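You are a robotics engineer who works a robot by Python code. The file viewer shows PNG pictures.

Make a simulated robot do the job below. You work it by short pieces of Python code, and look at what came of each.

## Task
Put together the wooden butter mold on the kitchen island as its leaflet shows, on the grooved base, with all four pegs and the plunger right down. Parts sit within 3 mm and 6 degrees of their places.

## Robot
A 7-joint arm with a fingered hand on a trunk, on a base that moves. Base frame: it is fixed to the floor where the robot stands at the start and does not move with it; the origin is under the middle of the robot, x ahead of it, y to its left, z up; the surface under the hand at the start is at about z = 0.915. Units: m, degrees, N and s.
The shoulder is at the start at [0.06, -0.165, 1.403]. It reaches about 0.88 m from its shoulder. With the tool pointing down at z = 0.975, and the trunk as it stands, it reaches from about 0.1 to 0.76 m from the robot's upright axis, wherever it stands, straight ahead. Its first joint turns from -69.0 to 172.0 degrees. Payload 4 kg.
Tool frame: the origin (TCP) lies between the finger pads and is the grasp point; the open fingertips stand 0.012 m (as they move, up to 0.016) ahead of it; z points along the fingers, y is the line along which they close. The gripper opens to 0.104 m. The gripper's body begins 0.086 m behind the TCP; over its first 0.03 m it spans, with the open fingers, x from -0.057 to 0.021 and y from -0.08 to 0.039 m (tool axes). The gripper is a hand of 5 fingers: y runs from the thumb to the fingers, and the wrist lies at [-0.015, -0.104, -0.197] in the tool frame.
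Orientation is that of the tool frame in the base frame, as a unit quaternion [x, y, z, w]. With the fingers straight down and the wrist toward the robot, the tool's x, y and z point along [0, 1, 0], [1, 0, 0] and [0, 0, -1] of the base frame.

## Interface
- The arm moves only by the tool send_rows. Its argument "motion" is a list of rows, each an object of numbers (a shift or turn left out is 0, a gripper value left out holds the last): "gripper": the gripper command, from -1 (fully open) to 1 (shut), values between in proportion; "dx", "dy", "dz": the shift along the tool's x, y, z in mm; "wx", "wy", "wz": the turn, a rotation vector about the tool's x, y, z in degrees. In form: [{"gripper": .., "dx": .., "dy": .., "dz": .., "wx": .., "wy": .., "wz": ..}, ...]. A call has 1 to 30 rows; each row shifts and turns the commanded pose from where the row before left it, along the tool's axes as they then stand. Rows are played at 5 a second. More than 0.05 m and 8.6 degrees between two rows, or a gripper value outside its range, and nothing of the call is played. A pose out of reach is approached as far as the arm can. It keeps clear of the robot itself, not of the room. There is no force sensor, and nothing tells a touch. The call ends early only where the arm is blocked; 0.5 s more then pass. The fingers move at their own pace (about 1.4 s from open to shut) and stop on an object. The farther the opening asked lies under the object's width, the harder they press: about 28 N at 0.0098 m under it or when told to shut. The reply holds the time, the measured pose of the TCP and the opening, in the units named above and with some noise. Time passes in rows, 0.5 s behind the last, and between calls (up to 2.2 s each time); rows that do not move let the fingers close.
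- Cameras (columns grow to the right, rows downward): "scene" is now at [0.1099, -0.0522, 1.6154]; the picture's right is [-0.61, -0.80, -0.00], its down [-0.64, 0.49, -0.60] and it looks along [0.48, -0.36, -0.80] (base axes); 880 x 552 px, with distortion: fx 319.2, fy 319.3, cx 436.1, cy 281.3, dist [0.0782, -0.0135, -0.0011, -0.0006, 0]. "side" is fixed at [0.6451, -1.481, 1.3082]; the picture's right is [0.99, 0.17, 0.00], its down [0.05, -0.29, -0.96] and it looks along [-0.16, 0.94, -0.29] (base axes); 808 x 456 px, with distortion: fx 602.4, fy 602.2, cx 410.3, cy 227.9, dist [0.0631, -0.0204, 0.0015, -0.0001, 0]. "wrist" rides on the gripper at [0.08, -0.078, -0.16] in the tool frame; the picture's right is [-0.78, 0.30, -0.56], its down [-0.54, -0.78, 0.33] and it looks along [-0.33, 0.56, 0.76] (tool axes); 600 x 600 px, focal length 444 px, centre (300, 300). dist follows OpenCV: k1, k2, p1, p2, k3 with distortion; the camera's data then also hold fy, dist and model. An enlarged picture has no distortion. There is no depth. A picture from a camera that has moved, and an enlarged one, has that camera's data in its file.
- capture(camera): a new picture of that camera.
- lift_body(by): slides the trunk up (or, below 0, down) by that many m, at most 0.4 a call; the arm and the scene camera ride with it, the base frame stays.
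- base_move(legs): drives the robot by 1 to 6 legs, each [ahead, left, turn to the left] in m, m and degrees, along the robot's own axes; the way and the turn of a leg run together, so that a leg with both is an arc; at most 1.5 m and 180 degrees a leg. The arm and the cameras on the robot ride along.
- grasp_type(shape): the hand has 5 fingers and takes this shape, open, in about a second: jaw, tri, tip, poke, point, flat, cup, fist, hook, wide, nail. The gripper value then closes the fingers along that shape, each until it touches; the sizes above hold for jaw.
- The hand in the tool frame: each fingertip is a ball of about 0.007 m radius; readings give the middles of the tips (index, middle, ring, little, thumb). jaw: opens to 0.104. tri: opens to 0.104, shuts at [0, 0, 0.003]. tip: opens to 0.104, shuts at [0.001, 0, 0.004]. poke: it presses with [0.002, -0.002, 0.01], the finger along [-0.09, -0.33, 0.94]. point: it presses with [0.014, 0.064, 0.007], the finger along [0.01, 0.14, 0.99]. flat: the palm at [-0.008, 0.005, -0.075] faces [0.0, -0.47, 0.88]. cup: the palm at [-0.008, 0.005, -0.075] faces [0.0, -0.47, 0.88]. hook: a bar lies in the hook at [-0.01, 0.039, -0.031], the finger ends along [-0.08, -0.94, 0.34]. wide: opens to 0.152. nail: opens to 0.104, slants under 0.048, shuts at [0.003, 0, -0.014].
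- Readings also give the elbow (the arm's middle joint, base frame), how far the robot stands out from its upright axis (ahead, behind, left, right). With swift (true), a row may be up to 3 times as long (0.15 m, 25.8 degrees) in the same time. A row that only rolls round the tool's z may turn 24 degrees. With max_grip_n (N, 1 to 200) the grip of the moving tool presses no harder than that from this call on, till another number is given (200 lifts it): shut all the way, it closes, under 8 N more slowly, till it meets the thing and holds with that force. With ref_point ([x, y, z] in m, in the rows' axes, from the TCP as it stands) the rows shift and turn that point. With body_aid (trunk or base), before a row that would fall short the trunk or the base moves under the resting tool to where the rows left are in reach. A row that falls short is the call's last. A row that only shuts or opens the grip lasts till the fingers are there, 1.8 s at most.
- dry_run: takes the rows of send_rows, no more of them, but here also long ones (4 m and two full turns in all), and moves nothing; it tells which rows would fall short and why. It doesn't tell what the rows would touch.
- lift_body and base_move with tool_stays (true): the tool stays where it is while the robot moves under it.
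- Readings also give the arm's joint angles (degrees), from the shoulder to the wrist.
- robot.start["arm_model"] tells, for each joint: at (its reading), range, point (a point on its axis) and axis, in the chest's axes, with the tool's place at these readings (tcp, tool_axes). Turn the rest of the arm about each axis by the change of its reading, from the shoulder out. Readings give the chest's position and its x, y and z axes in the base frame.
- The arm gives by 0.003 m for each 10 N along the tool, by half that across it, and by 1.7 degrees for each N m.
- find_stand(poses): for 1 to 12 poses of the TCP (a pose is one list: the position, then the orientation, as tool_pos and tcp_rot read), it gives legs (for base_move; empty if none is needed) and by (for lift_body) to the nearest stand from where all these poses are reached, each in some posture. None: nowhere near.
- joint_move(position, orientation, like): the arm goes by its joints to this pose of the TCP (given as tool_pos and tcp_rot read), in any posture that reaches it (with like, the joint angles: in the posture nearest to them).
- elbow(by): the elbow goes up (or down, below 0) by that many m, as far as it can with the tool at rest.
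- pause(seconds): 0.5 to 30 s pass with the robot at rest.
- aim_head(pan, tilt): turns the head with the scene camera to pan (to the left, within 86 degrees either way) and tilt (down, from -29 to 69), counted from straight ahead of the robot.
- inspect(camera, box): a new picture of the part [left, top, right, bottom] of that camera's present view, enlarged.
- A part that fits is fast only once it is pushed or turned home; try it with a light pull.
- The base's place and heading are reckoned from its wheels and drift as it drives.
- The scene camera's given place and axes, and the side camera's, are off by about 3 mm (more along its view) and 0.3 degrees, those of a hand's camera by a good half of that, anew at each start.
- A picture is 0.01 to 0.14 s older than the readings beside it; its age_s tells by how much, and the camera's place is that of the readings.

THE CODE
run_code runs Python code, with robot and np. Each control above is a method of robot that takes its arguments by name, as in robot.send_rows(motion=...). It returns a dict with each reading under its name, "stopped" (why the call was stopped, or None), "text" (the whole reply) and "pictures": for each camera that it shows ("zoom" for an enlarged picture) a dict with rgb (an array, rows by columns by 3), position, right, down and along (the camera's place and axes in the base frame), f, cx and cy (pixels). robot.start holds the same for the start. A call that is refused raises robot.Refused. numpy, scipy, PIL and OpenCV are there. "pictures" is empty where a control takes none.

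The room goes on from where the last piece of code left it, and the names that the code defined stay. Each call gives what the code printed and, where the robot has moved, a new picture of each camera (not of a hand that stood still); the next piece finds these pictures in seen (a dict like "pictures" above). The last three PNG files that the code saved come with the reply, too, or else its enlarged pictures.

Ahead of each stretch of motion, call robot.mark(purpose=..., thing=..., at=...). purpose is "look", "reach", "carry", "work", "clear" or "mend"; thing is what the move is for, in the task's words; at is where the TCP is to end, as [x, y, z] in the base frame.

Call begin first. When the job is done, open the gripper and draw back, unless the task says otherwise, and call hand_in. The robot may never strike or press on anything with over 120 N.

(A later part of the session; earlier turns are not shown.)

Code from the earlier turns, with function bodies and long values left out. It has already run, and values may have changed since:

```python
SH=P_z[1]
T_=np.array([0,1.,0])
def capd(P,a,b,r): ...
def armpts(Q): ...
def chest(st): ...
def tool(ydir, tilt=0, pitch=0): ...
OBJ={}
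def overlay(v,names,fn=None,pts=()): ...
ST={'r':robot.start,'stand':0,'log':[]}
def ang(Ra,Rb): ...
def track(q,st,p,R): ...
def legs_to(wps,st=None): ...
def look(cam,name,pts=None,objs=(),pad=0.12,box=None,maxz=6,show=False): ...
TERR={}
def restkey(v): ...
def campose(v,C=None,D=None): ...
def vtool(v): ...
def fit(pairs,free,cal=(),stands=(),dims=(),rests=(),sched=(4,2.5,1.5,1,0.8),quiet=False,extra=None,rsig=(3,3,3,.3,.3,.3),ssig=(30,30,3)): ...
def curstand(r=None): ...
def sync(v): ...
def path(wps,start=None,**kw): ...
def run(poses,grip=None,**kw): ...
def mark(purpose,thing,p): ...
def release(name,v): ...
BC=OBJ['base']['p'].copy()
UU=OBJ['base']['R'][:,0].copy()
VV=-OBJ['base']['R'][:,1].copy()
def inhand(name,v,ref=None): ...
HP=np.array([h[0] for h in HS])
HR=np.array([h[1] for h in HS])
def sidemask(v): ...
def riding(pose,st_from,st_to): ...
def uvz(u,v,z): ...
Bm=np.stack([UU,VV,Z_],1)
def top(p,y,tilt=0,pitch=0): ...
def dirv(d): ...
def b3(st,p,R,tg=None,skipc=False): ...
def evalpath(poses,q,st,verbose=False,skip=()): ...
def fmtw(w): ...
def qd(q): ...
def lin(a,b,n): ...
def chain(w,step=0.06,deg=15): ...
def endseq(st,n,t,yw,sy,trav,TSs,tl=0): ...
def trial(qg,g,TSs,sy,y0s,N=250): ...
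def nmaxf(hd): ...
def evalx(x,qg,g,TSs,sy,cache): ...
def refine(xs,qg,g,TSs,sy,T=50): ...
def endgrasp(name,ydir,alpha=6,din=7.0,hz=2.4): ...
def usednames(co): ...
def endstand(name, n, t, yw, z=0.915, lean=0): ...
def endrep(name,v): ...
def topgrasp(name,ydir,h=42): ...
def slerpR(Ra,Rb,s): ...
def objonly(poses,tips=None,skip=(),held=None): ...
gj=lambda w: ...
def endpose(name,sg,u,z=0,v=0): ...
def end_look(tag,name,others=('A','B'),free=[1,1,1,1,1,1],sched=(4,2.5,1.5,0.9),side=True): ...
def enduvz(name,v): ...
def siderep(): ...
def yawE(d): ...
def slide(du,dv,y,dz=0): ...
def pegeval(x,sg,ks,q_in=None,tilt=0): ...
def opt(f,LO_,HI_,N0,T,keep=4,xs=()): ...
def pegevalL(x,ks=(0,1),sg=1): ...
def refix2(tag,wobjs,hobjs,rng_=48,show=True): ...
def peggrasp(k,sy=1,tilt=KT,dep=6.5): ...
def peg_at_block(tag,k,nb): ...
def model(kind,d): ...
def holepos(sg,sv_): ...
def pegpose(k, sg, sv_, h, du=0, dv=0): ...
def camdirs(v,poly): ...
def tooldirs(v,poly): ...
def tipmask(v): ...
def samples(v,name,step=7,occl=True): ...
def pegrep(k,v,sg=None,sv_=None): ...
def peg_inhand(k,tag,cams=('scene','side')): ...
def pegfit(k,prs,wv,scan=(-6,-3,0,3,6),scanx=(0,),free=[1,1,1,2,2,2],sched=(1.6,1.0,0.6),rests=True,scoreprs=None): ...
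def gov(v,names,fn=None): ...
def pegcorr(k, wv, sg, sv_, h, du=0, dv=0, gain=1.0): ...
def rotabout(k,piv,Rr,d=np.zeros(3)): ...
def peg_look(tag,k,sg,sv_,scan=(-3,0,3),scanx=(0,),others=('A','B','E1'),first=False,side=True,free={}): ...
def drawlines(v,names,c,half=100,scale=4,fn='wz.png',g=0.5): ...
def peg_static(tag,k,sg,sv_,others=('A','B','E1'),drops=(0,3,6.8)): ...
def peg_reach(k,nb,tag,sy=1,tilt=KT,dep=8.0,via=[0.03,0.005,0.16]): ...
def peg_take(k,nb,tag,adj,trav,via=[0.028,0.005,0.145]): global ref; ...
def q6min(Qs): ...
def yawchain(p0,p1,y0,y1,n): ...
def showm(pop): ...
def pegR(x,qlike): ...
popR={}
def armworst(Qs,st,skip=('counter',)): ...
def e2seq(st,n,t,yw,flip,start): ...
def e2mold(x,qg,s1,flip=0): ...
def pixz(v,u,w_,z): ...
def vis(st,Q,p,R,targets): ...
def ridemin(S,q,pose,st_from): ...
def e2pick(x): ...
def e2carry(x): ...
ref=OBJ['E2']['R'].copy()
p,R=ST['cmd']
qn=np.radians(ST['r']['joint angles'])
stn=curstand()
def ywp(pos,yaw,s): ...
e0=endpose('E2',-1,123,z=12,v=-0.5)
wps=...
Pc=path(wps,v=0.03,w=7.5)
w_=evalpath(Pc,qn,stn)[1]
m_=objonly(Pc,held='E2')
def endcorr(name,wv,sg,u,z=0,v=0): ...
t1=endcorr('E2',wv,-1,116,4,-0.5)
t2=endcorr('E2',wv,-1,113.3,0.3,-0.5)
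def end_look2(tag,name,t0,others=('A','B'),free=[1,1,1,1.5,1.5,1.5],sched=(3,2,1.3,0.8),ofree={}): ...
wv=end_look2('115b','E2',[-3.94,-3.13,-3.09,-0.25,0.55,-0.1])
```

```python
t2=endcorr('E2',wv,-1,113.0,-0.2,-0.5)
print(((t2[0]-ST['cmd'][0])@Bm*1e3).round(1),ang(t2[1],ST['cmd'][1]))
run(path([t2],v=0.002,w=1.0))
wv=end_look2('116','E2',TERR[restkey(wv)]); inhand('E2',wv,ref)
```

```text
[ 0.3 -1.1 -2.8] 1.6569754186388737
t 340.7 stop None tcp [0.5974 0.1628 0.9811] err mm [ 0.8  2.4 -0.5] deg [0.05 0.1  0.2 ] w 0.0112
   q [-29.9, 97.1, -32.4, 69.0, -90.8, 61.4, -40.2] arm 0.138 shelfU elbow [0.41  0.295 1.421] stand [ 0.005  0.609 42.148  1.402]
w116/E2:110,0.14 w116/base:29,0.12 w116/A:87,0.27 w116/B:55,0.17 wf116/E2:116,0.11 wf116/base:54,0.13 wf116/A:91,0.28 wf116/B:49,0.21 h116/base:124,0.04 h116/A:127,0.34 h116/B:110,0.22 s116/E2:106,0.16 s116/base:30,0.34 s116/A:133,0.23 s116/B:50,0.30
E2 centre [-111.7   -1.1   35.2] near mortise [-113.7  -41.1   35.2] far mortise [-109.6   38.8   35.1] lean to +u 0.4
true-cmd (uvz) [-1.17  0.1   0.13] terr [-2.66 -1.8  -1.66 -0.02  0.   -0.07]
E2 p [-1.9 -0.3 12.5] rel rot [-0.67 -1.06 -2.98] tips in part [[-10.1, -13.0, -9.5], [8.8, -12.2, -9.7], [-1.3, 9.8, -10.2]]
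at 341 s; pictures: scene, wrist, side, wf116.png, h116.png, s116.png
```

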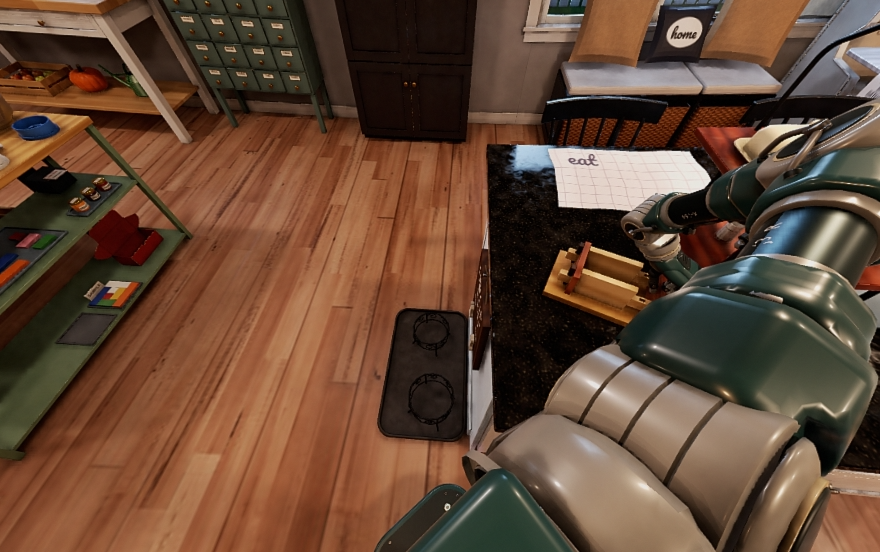

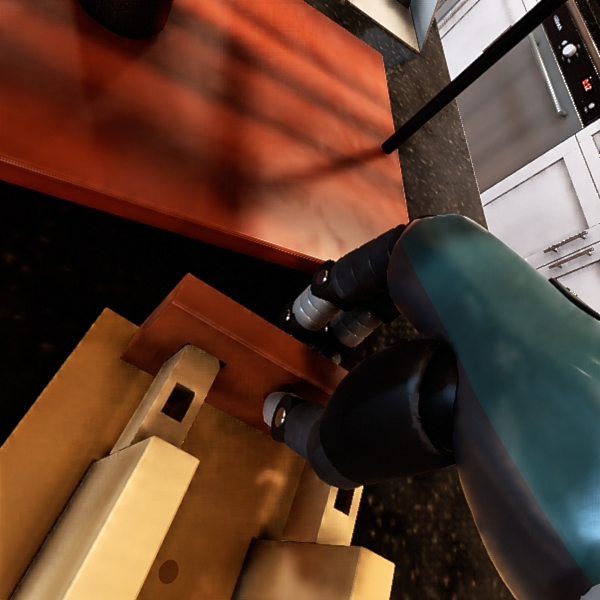

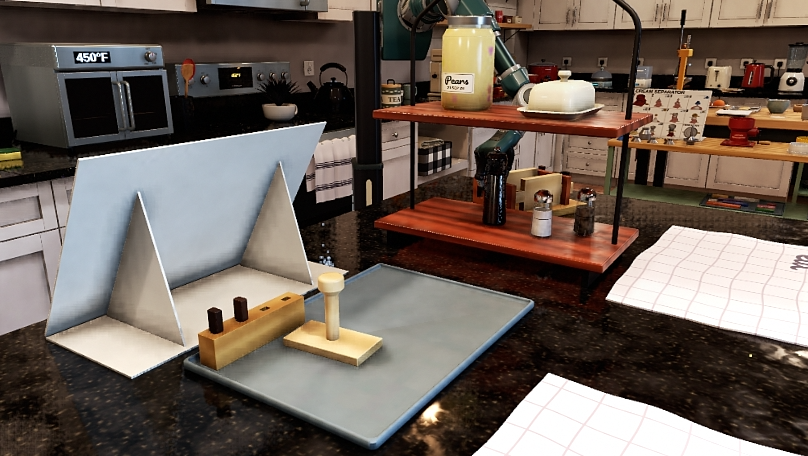

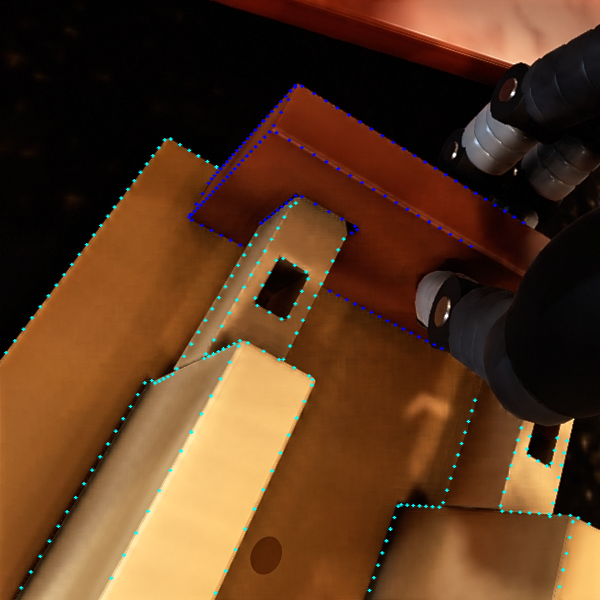

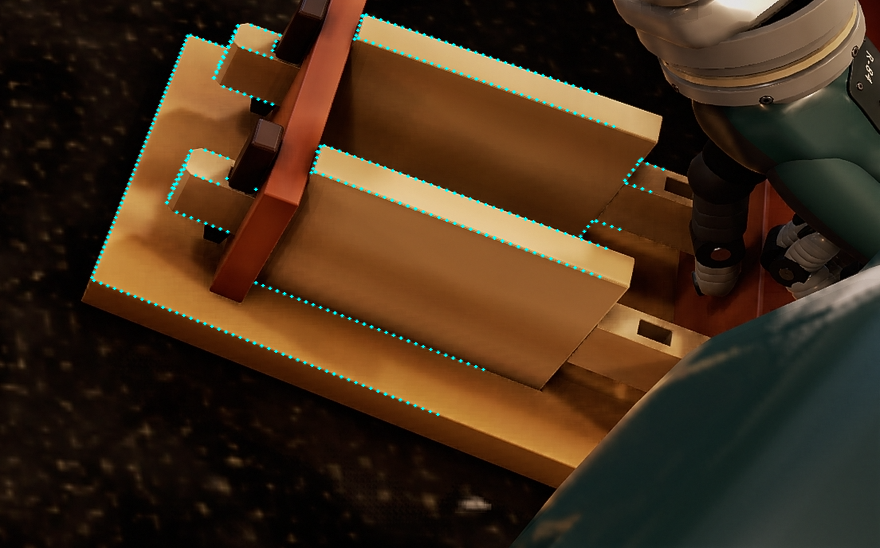

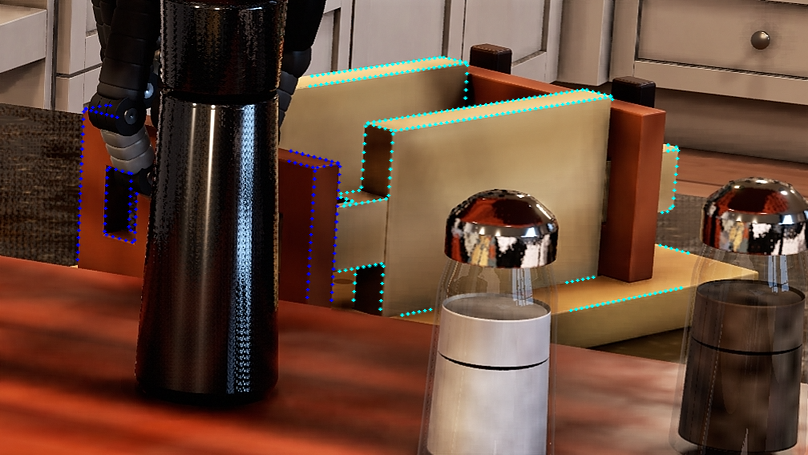

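```python
t1=endcorr('E2',wv,-1,109.3,0.1,-0.6); t2=endcorr('E2',wv,-1,102.5,0.1,-0.5)
print(((t1[0]-ST['cmd'][0])@Bm*1e3).round(1),((t2[0]-ST['cmd'][0])@Bm*1e3).round(1),ang(t2[1],ST['cmd'][1]))
mark('work','second end board (slide onto the tenons)',endpose('E2',-1,67)[0])
run(path([t1,t2],v=0.003,w=1.2))
wv=end_look2('117','E2',TERR[restkey(wv)]); inhand('E2',wv,ref)
```

```text
[ 2.2  0.5 -0.1] [ 9.   0.6 -0.1] 2.941586869304117
t 342.4 stop None tcp [0.6008 0.1703 0.9803] err mm [ 0.1  1.9 -1.3] deg [-0.43  0.1   0.2 ] w 0.0116
   q [-28.9, 94.6, -28.4, 67.3, -93.0, 66.3, -39.2] arm 0.143 shelfU elbow [0.405 0.289 1.41 ] stand [ 0.005  0.608 42.061  1.403]
w117/E2:102,0.14 w117/base:38,0.14 w117/A:89,0.29 w117/B:42,0.46 wf117/E2:107,0.12 wf117/base:61,0.14 wf117/A:93,0.31 wf117/B:31,0.20 h117/base:128,0.04 h117/A:123,0.39 h117/B:113,0.23 s117/E2:98,0.17 s117/base:32,0.33 s117/A:124,0.24 s117/B:44,0.30
E2 centre [-104.5   -0.2   35.6] near mortise [-104.5  -40.2   35.7] far mortise [-104.5   39.8   35.5] lean to +u 2.9
true-cmd (uvz) [-2.45  0.    0.94] terr [-2.43 -2.41 -0.05  0.12  0.22  0.14]
E2 p [-1.5  0.3 12.9] rel rot [-3.18 -1.2  -2.75] tips in part [[-10.6, -11.8, -10.3], [8.8, -12.6, -9.0], [-0.8, 9.9, -11.0]]
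at 342 s; pictures: scene, wrist, side, wf117.png, h117.png, s117.png
```

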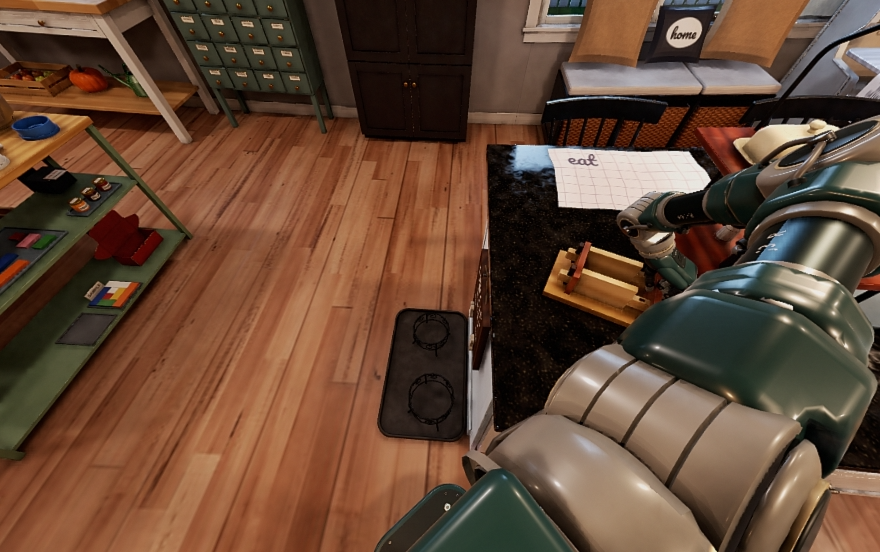

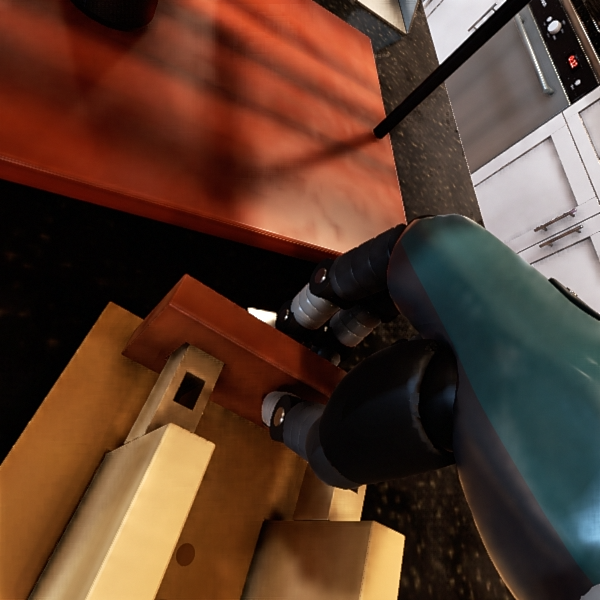

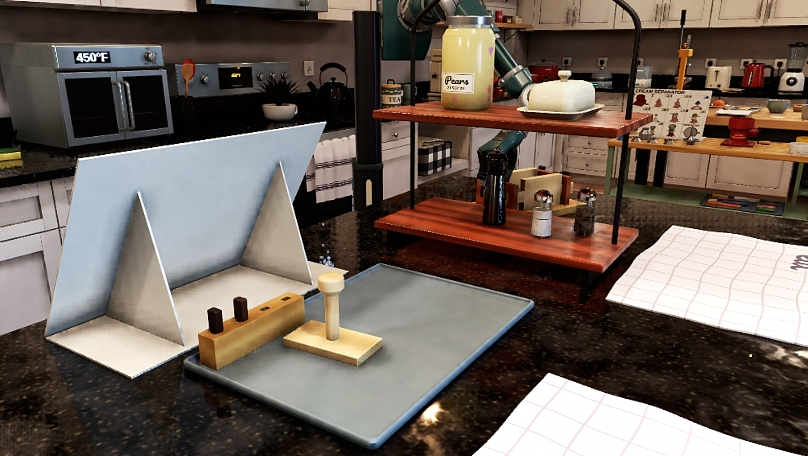

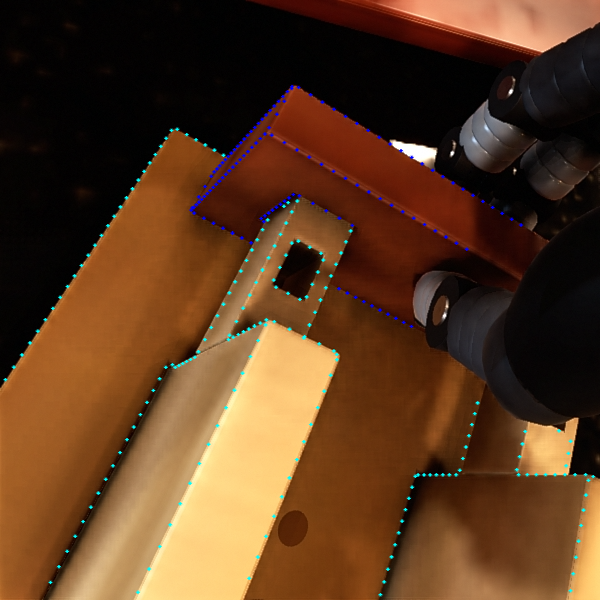

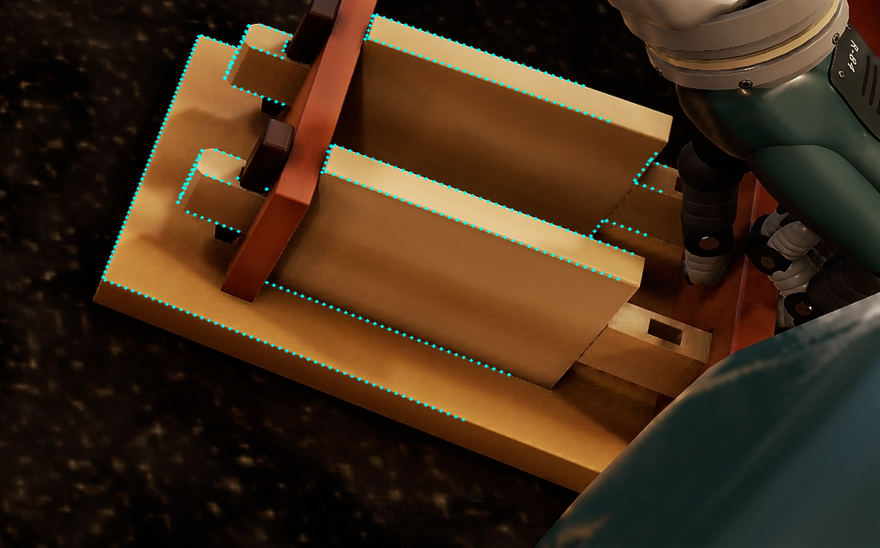

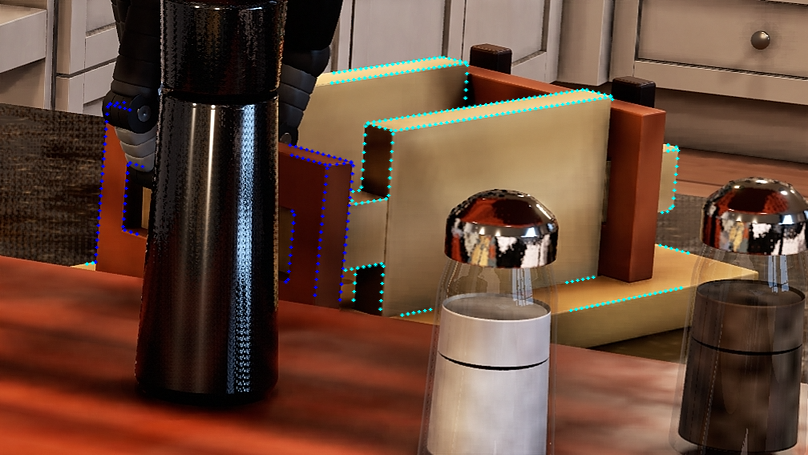

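```python
t1=endcorr('E2',wv,-1,101.5,0.5,-0.3); t2=endcorr('E2',wv,-1,84,0.5,-0.2)
print(((t1[0]-ST['cmd'][0])@Bm*1e3).round(1),((t2[0]-ST['cmd'][0])@Bm*1e3).round(1),ang(t2[1],ST['cmd'][1]))
run(path([t1,t2],v=0.005,w=1.5))
wv=end_look2('118','E2',TERR[restkey(wv)]); inhand('E2',wv,ref)
```

```text
[ 2.3 -0.2 -0.1] [19.8 -0.1 -0.1] 2.927773393060904
t 344.4 stop None tcp [0.6101 0.1882 0.9812] err mm [ 1.8  1.5 -0.3] deg [-0.06  0.2   0.09] w 0.0111
   q [-28.0, 95.1, -27.7, 68.2, -91.2, 65.6, -39.4] arm 0.152 shelfU elbow [0.406 0.29  1.413] stand [ 0.005  0.608 42.07   1.403]
w118/E2:97,0.15 w118/base:59,0.12 w118/A:69,0.17 w118/B:20,0.29 wf118/E2:102,0.14 wf118/base:84,0.12 wf118/A:74,0.16 wf118/B:12,0.08 h118/base:126,0.06 h118/A:102,0.38 h118/B:113,0.34 s118/E2:79,0.09 s118/base:38,0.26 s118/A:120,0.18 s118/B:34,0.27
E2 centre [-83.1   0.3  35.4] near mortise [-81.1 -39.6  35.4] far mortise [-85.1  40.3  35.3] lean to +u 1.1
true-cmd (uvz) [-1.46 -0.23  1.28] terr [-3.86 -1.09 -0.72 -0.03  0.07  0.1 ]
E2 p [-0.7  0.5 13.4] rel rot [-4.47 -1.31 -0.06] tips in part [[-11.2, -11.3, -10.7], [9.9, -12.4, -10.6], [-0.8, 10.6, -11.8]]
at 344 s; pictures: scene, wrist, side, wf118.png, h118.png, s118.png
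```

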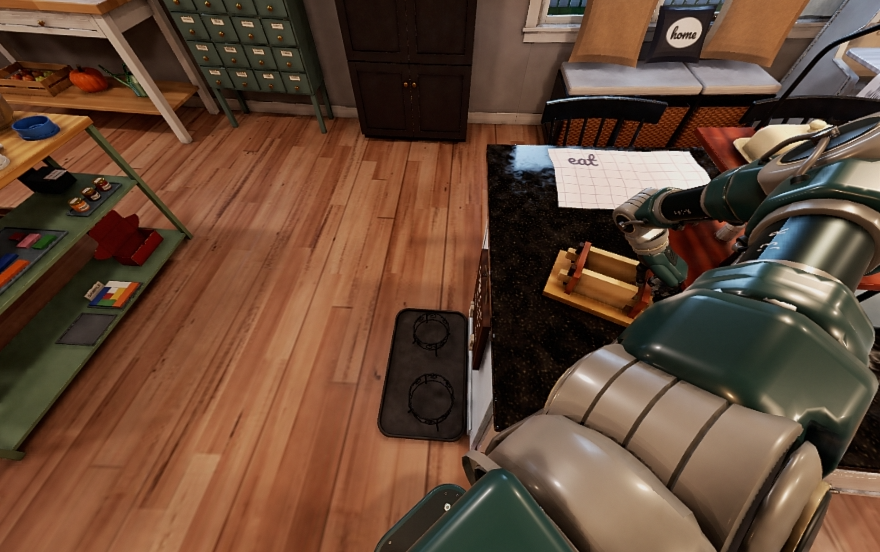

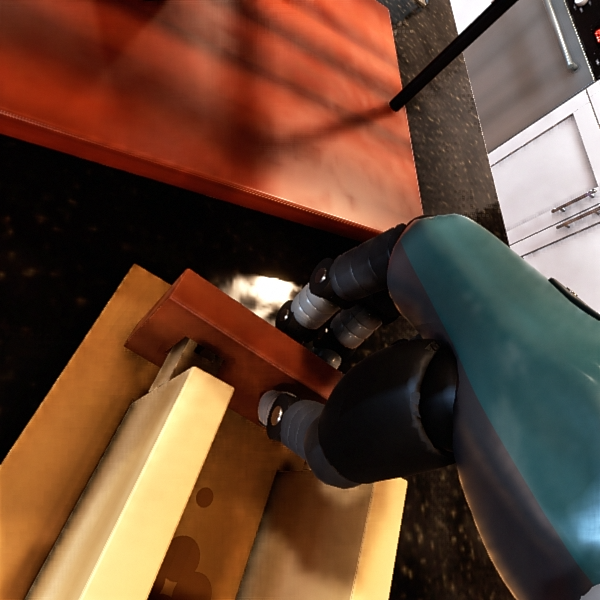

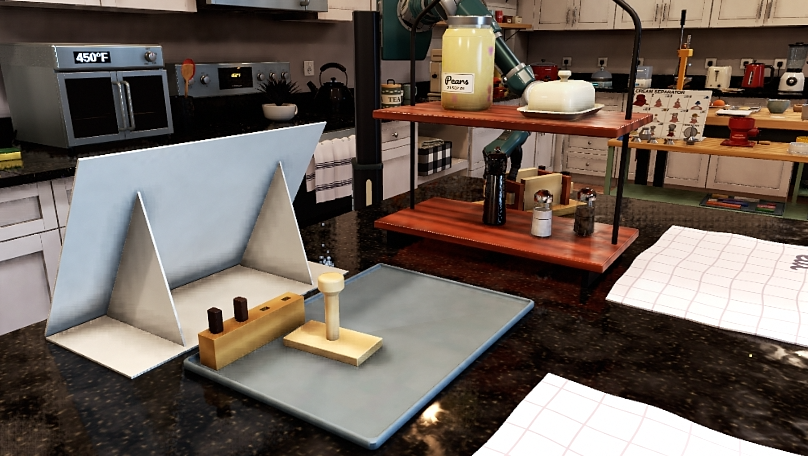

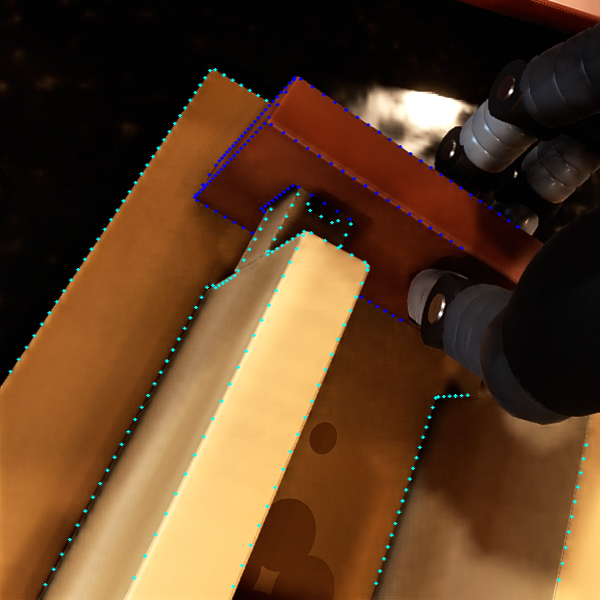

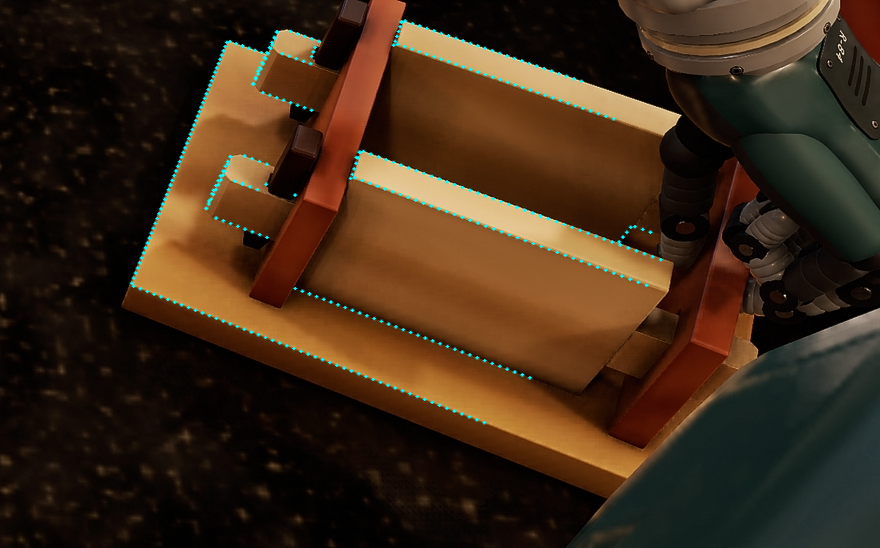

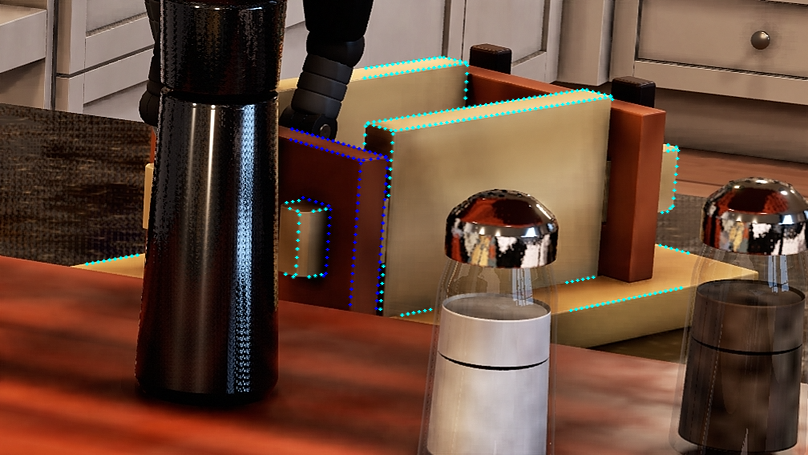

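```python
t1=endcorr('E2',wv,-1,78,0.4,0.0); t2=endcorr('E2',wv,-1,66.6,0.3,0.0); Rm=slerpR(ST['cmd'][1],t2[1],0.75)
print(((t1[0]-ST['cmd'][0])@Bm*1e3).round(1),((t2[0]-ST['cmd'][0])@Bm*1e3).round(1),ang(Rm,ST['cmd'][1]))
run(path([(t1[0],Rm),(t2[0],Rm)],v=0.004,w=1.5))
wv=end_look2('119','E2',TERR[restkey(wv)],ofree={'A':[.7]*3+[.5]*3,'B':[.7]*3+[.5]*3}); inhand('E2',wv,ref)
for n_ in 'AB':
    o=OBJ[n_]; print(n_,'centre',((o['p']-BC)@Bm*1e3).round(1),'X',(o['R'][:,0]@Bm).round(3),'Z',(o['R'][:,2]@Bm).round(3))
```

```text
[ 4.9 -0.4  0. ] [16.3 -0.4 -0.1] 2.304768815472496
t 346.1 stop None tcp [0.6147 0.2029 0.9813] err mm [ 0.3  1.  -0.1] deg [-0.19  0.27  0.16] w 0.0116
   q [-27.7, 95.0, -26.4, 70.0, -93.3, 65.7, -38.8] arm 0.165 shelfU elbow [0.406 0.29  1.413] stand [ 0.005  0.609 42.04   1.403]
w119/E2:85,0.09 w119/base:62,0.06 w119/A:79,0.20 w119/B:17,0.20 wf119/E2:88,0.08 wf119/base:87,0.04 wf119/A:83,0.20 wf119/B:11,0.08 h119/E2:3,0.94 h119/base:126,0.05 h119/A:84,0.31 h119/B:114,0.26 s119/E2:89,0.12 s119/base:35,0.28 s119/A:141,0.17 s119/B:29,0.20
E2 centre [-68.3   0.3  35.4] near mortise [-68.1 -39.7  35.4] far mortise [-68.4  40.3  35.3] lean to +u 0.6
true-cmd (uvz) [-3.3  -0.08  0.25] terr [-3.1  -2.31 -1.9   0.01 -0.12  0.05]
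E2 p [-0.6  0.2 12.3] rel rot [-4.77 -1.5  -0.58] tips in part [[-9.9, -12.6, -9.1], [9.1, -12.2, -8.5], [-1.6, 9.7, -11.0]]
A centre [-0.8 40.5 35.1] X [ 1.     0.005 -0.002] Z [0.002 0.007 1.   ]
B centre [ -0.7 -39.2  34.7] X [ 1.     0.001 -0.001] Z [ 0.001 -0.006  1.   ]
at 346 s; pictures: scene, wrist, side, wf119.png, h119.png, s119.png
```

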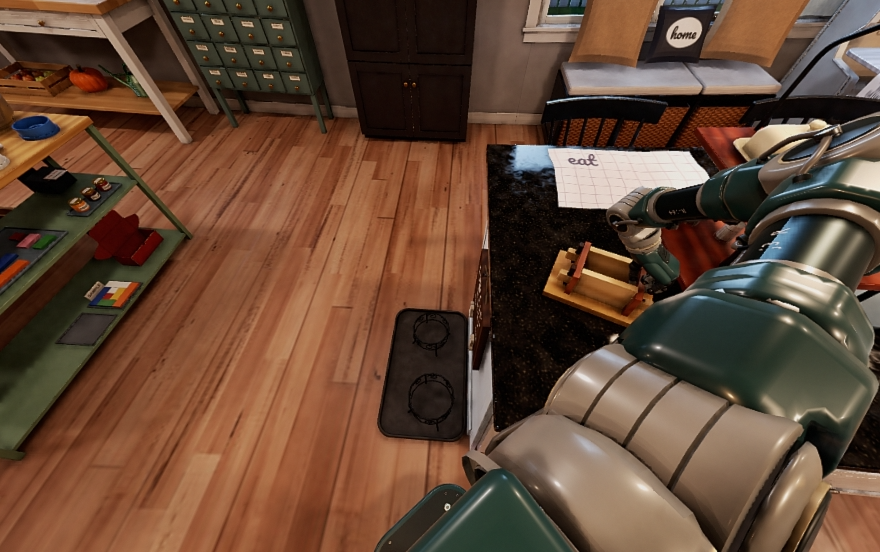

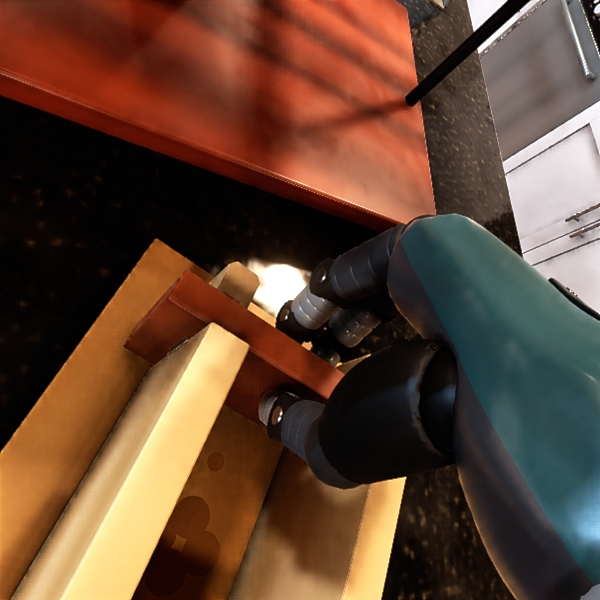

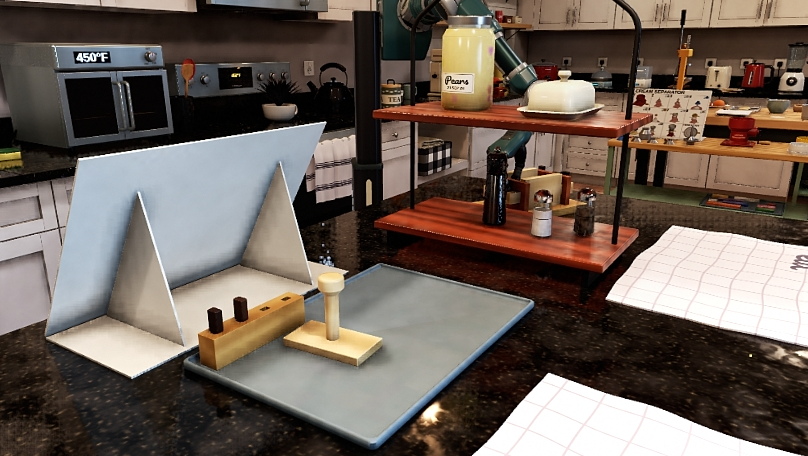

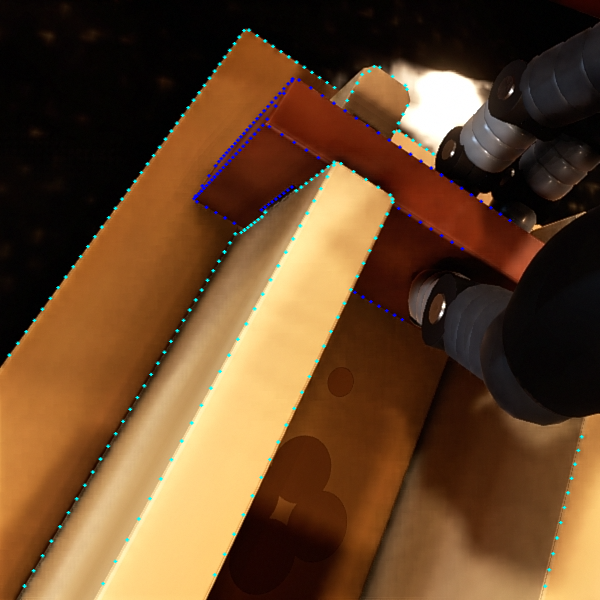

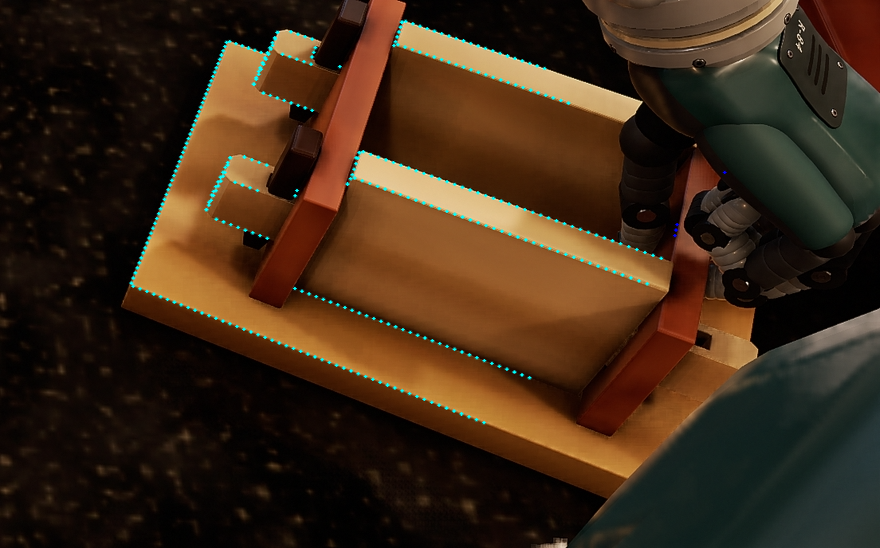

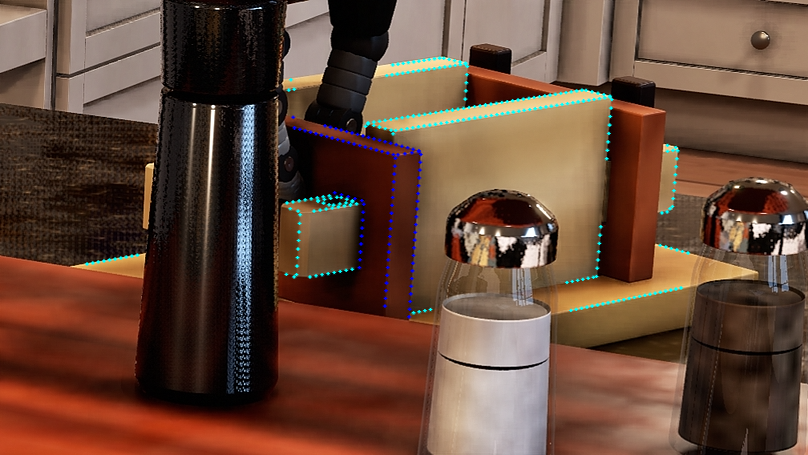

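```python
p,R=ST['cmd']; p1=p+0.0009*UU-[0,0,0.0002]
run([(p1,R),(p1,R)])
OBJ['E2']['p']=OBJ['E2']['p']; release('E2',wv); OBJ['E2']['p']=OBJ['E2']['p']+0.0006*UU
mark('clear','second end board',p1); run([(p1,R)]*2,[gj(0.018),gj(0.027)])
t0_=TERR[restkey(wv)].copy()
wv=look('wrist','w120',objs=['E2'],pad=0.35); wf=look('wrist','wf120',box=[0,220,380,600]); hv=look('scene','h120',objs=['base','E2']); sv=sidemask(look('side','s120',objs=['E2','base']))
TERR[restkey(wv)]=t0_; hv.arm=None if False else hv.arm
every=['base','A','B','E1','E2','k0','k1']
fit([(v,o) for v in (wv,wf,hv,sv) for o in every],{k:[1,1,1,1,1,1] for k in ('A','B','E1','E2')},rests=[wv],stands=[ST['stand']],sched=(3,2,1.3,0.8),ssig=(1,1,0.1),rsig=(6,6,6,.5,.5,.5),quiet=True)
for k in ('A','B','E1','E2'): o=OBJ[k]; print(k,'uvz',((o['p']-BC)@Bm*1e3).round(1),'X',(o['R'][:,0]@Bm).round(3),'Z',(o['R'][:,2]@Bm).round(3))
for v in (wf,hv,sv): overlay(v,every,v.name+'.png')
sync(wv)
```

```text
t 346.7 stop None tcp [0.6152 0.2033 0.9812] err mm [0.5 0.6 0. ] deg [-0.2   0.23  0.21] w 0.0117
   q [-27.7, 94.9, -26.1, 70.0, -93.6, 65.9, -38.8] arm 0.166 shelfU elbow [0.406 0.29  1.413] stand [ 0.005  0.608 42.05   1.403]
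t 349.0 stop None tcp [0.6149 0.2055 0.979 ] err mm [ 0.3  2.8 -2.2] deg [-0.05  0.02  0.06] w 0.0279
   q [-27.7, 95.3, -26.7, 70.3, -93.0, 65.3, -38.6] arm 0.167 shelfU elbow [0.407 0.292 1.415] stand [ 0.005  0.608 42.15   1.404]
A uvz [-0.7 40.7 35.1] X [ 1.     0.005 -0.003] Z [0.003 0.003 1.   ]
B uvz [ -0.5 -39.   34.6] X [ 1.    -0.     0.001] Z [-0.001 -0.006  1.   ]
E1 uvz [66.5  1.1 35.4] X [-0.002  1.     0.001] Z [-0.003 -0.001  1.   ]
E2 uvz [-68.2   0.3  35.5] X [ 0.003 -1.     0.002] Z [-0.004 -0.002 -1.   ]
sync [0.6129 0.1998 0.9801] terr [-3.43 -3.86 -1.11  0.09 -0.05  0.17]
at 349 s; pictures: scene, wrist, side, wf120.png, h120.png, s120.png
```

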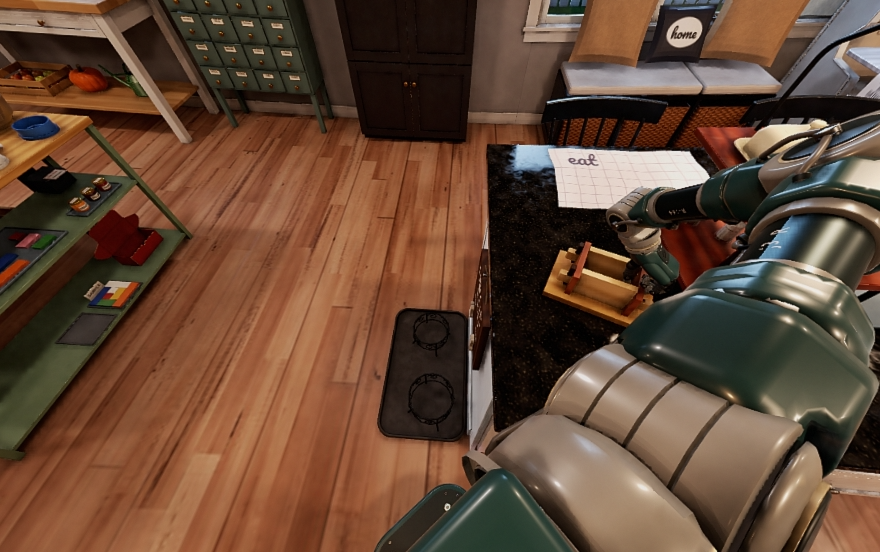

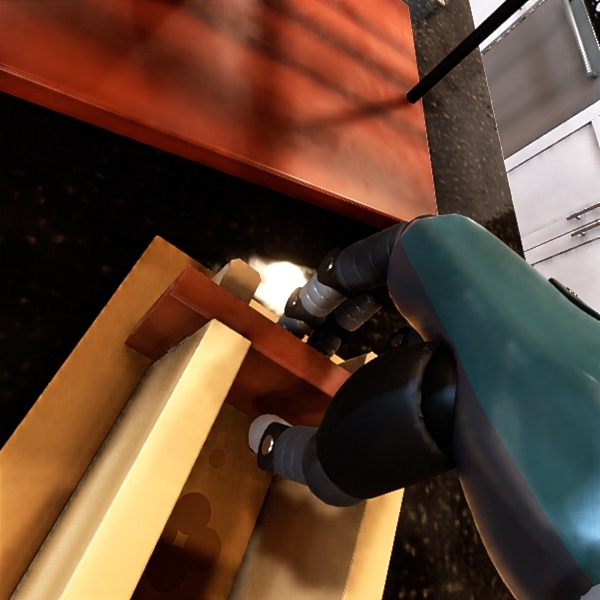

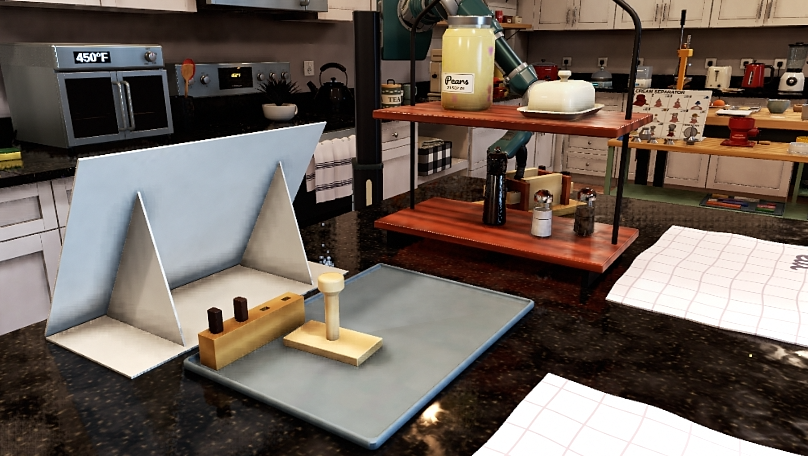

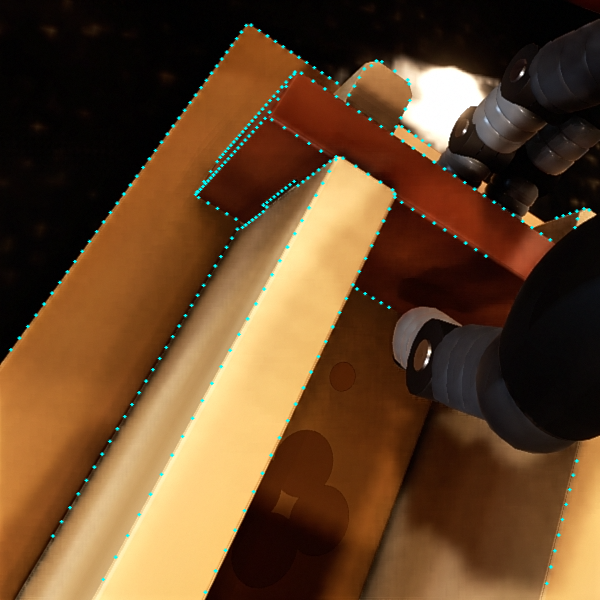

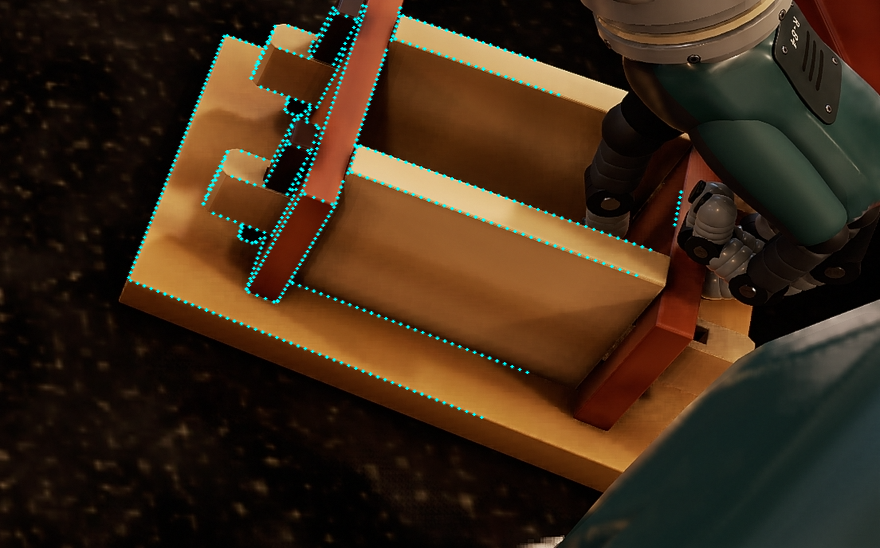

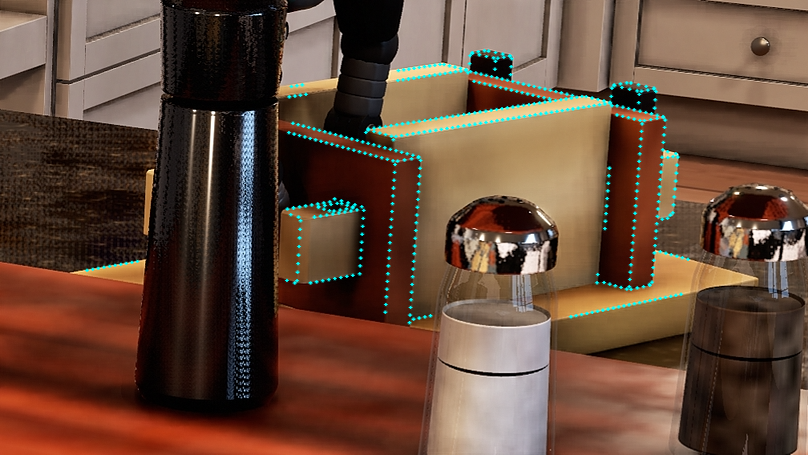

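```python
qcur=np.radians(ST['r']['joint angles']); stc=curstand(); pc,Rc_=ST['cmd']
def pegR2(x,full=False):
    dn1,t1,h1,dn2,t2,h2,an,at_,ay,tilt=x
    s1=(nmaxf(h1)-dn1,t1,h1,1.403); s2=(nmaxf(h2)-dn2,t2,h2,1.403)
    trav=(np.array([0.612+an,-0.638+at_,1.295]),tool(dirv(-90+ay),tilt)); W=[];tr=0;Qk=[];Qs=[]
    e=riding(trav,s1,stc)
    qt,w,a,_=evalpath(chain([(pc,Rc_),(pc+[0,0.01,0.07],Rc_),((pc+e[0])/2+[0,0.04,0.03],slerpR(Rc_,e[1],0.5)),e],step=0.09,deg=20),qcur,stc); W.append(w); Qk.append(qd(qt)); tr+=a/4
    if w['e']>0.002: return (-1-w['e'],)
    for k in ('k2','k3'):
        g=top(OBJ[k]['p']+[0,0,0.026],-T_,tilt); q,w,a,Qn=evalpath(chain([trav,(g[0]+[0.025,0.01,0.15],g[1]),g],step=0.09,deg=20),qt,s1); W.append(w); tr+=a; Qs+=Qn
        if w['e']>0.002: return (-1-w['e'],)
    Qk.append(qd(q)); vv_=[]
    for s in (-1,1):
        g=top(uvz(-81,s*40,100),-UU,tilt); q,w,a,Qn=evalpath(chain([riding(trav,s1,s2),(g[0]+[0,0.03,0.10],g[1]),g],step=0.09,deg=20),qt,s2); W.append(w); tr+=a; Qs+=Qn
        if w['e']>0.002: return (-1-w['e'],)
        vv_.append(vis(s2,q[None],*g,[uvz(-81,s*40,50)])[0]); Qk.append(qd(q))
    L,S=legs_to([(-0.37,t1+0.2,(2*h1+h2)/3),(-0.37,t2-0.2,(h1+2*h2)/3),s2[:3]],s1); rm=ridemin(S[::3],qt,trav,s1)
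    m=dict((k,min(w[k] for w in W)) for k in W[0]); m['ride']=rm; m['q6']=q6min(Qs); q4=min(a[3] for a in Qs)*57.3
    sc=min(m['jm']/270,m['arm']+0.03,m['selfc'],m['hand']+0.04,(q4-12)/400,rm,m['q6']/250)
    return (sc-tr/12000+0.5*np.clip(vv_[0],-0.01,0.025)+0.25*np.clip(vv_[1],-0.01,0.025),sc,tr,np.round(s1,3),np.round(s2,3),np.round([an,at_,ay,tilt],2),m,vv_[0],vv_[1],Qk,np.array(x))
RLO=np.array([0,-0.7,20,0,0.35,20,-0.05,-0.1,-60,-20]);RHI=np.array([0.12,-0.1,90,0.12,0.7,90,0.14,0.35,30,20])
popR['G']=opt(pegR2,RLO,RHI,250,130,keep=5,xs=[np.clip(a[-1],RLO,RHI) for a in popR['F2b']]); showm(popR['G'])
```

```text
0.055 0.067 tr 210 [-0.032 -0.674 84.559  1.403] [ 0.004  0.449 78.084  1.403] [  0.03  -0.1  -24.8   15.42] e 0.000 arm 0.075 jm 18.224 selfc 0.221 hand 0.039 ride 0.075 q6 52.439 vis 0.005 oc 0.012 [  1 127 -84  60 -33  97 -66] [-22 101 -52  71 -59  67 -49] [  13  109 -112   79  -36   52  -64] [  20   98 -127   52  -22   64  -79]
0.054 0.071 tr 217 [-0.037 -0.583 78.191  1.403] [ 0.001  0.503 72.145  1.403] [ 0.08  0.04  2.59 14.08] e 0.000 arm 0.072 jm 19.120 selfc 0.224 hand 0.044 ride 0.075 q6 53.205 vis -0.000 oc 0.004 [-12 127 -55  60 -51  91 -76] [-14 102 -60  74 -64  63 -50] [  14  109 -110   76  -43   53  -64] [  17   96 -121   47  -26   65  -80]
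0.051 0.054 tr 236 [-0.027 -0.504 81.452  1.403] [ 0.022  0.44  83.331  1.403] [  0.03  -0.1  -32.82   3.64] e 0.000 arm 0.043 jm 14.591 selfc 0.206 hand 0.015 ride 0.064 q6 33.969 vis 0.022 oc 0.024 [  10  129 -106   61  -33   82  -68] [-12 106 -85  84 -59  36 -45] [  10  113 -118   93  -41   34  -50] [  24  107 -131   71  -31   45  -63]
0.048 0.057 tr 232 [-0.046 -0.293 54.94   1.403] [ 0.015  0.572 70.355  1.403] [ 0.06 -0.01 -9.84  0.67] e 0.000 arm 0.027 jm 15.804 selfc 0.213 hand 0.018 ride 0.059 q6 34.736 vis 0.013 oc 0.011 [ -7 126 -61  59 -57  73 -79] [-19 101 -59  70 -81  43 -52] [  16  111 -118   84  -52   35  -51] [  27  103 -130   59  -35   45  -69]
0.033 0.059 tr 217 [ 0.003 -0.465 81.041  1.403] [-0.045  0.42  61.387  1.403] [ 0.08  0.24 -3.19 10.35] e 0.000 arm 0.065 jm 15.826 selfc 0.215 hand 0.045 ride 0.059 q6 40.133 vis -0.045 oc -0.057 [-12 131 -51  68 -47  93 -60] [  10  106 -105   84  -61   40  -53] [-20 108 -52  77 -59  66 -43] [-34  95 -25  50 -69  81 -55]
at 349 s; pictures: none, as the robot has not moved
```

```python
def vis2(st,q,p,R,targets):
    # with the head as it is now turned
    c,Rc=chest(st); P,r,el=armpts(q[None]); Pw=c+P@Rc.T; h=c+Rc@HEADL
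    return [round(float(min((capd(Pw,h,X,0)-r).min(),(capd(p+HP[:5]@R.T,h,X,0)-HR[:5]).min(),float(capd((c+Rc@SH)[None],h,X,0)[0])-0.07)),3) for X in targets]
c_,Rch=chest(stc); HEADL=Rch.T@(campose(hv)[0]-c_); print(HEADL)
TG=[uvz(-81,-40,48),uvz(-104,-40,48),uvz(-90,-80,0),uvz(-81,40,48)]
print(vis2(stc,qcur,pc,Rc_,TG),[round(float(vis(stc,qcur[None],pc,Rc_,[X])[0]),3) for X in TG])
for st in [stc,(0.01,0.64,42,1.403),(0.015,0.66,36,1.403),(0.0,0.62,50,1.403),(0.02,0.67,45,1.403)]:
  for s in (-1,1):
    g=top(uvz(-81,s*40,112),-UU,0); q=qcur
    for f_ in np.linspace(0.1,1,10): q,e=track(q,tuple(np.array(stc)*(1-f_)+np.array(st)*f_),pc+(g[0]-pc)*f_,slerpR(Rc_,g[1],f_))
    print(np.round(st,2),s,qd(q),round(e,4),vis2(st,q,*g,[uvz(-81,s*40,48),uvz(-81,s*40,80),uvz(-81,s*40,110)]))
```

```text
[ 0.1054 -0.0446  0.2119]
[-0.009, -0.017, -0.019, -0.003] [-0.043, -0.052, -0.043, -0.032]
[ 0.01  0.61 42.16  1.4 ] -1 [-23 113 -48  85 -77  55 -37] 0.0 [-0.017, -0.015, -0.018]
[ 0.01  0.61 42.16  1.4 ] 1 [-26  98 -25  60 -87  71 -51] 0.0 [-0.005, -0.005, -0.004]
[ 0.01  0.64 42.    1.4 ] -1 [-22 113 -53  82 -74  51 -42] 0.0 [-0.022, -0.023, -0.027]
[ 0.01  0.64 42.    1.4 ] 1 [-26  98 -29  56 -84  68 -56] 0.0 [-0.013, -0.012, -0.011]
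[ 0.02  0.66 36.    1.4 ] -1 [-24 110 -41  80 -82  59 -41] 0.0 [-0.006, -0.008, -0.01]
[ 0.02  0.66 36.    1.4 ] 1 [  -5   82  -13   53 -120   87  -61] 0.0 [0.018, 0.02, 0.021]
[ 0.    0.62 50.    1.4 ] -1 [-21 113 -66  81 -62  44 -46] 0.0 [-0.041, -0.037, -0.043]
[ 0.    0.62 50.    1.4 ] 1 [-24 102 -53  55 -62  58 -60] 0.0 [-0.041, -0.042, -0.04]
[ 0.02  0.67 45.    1.4 ] -1 [-21 112 -64  79 -65  43 -49] 0.0 [-0.036, -0.038, -0.044]
[ 0.02  0.67 45.    1.4 ] 1 [-25 100 -47  53 -67  59 -62] 0.0 [-0.035, -0.034, -0.032]
at 349 s; pictures: none, as the robot has not moved
```

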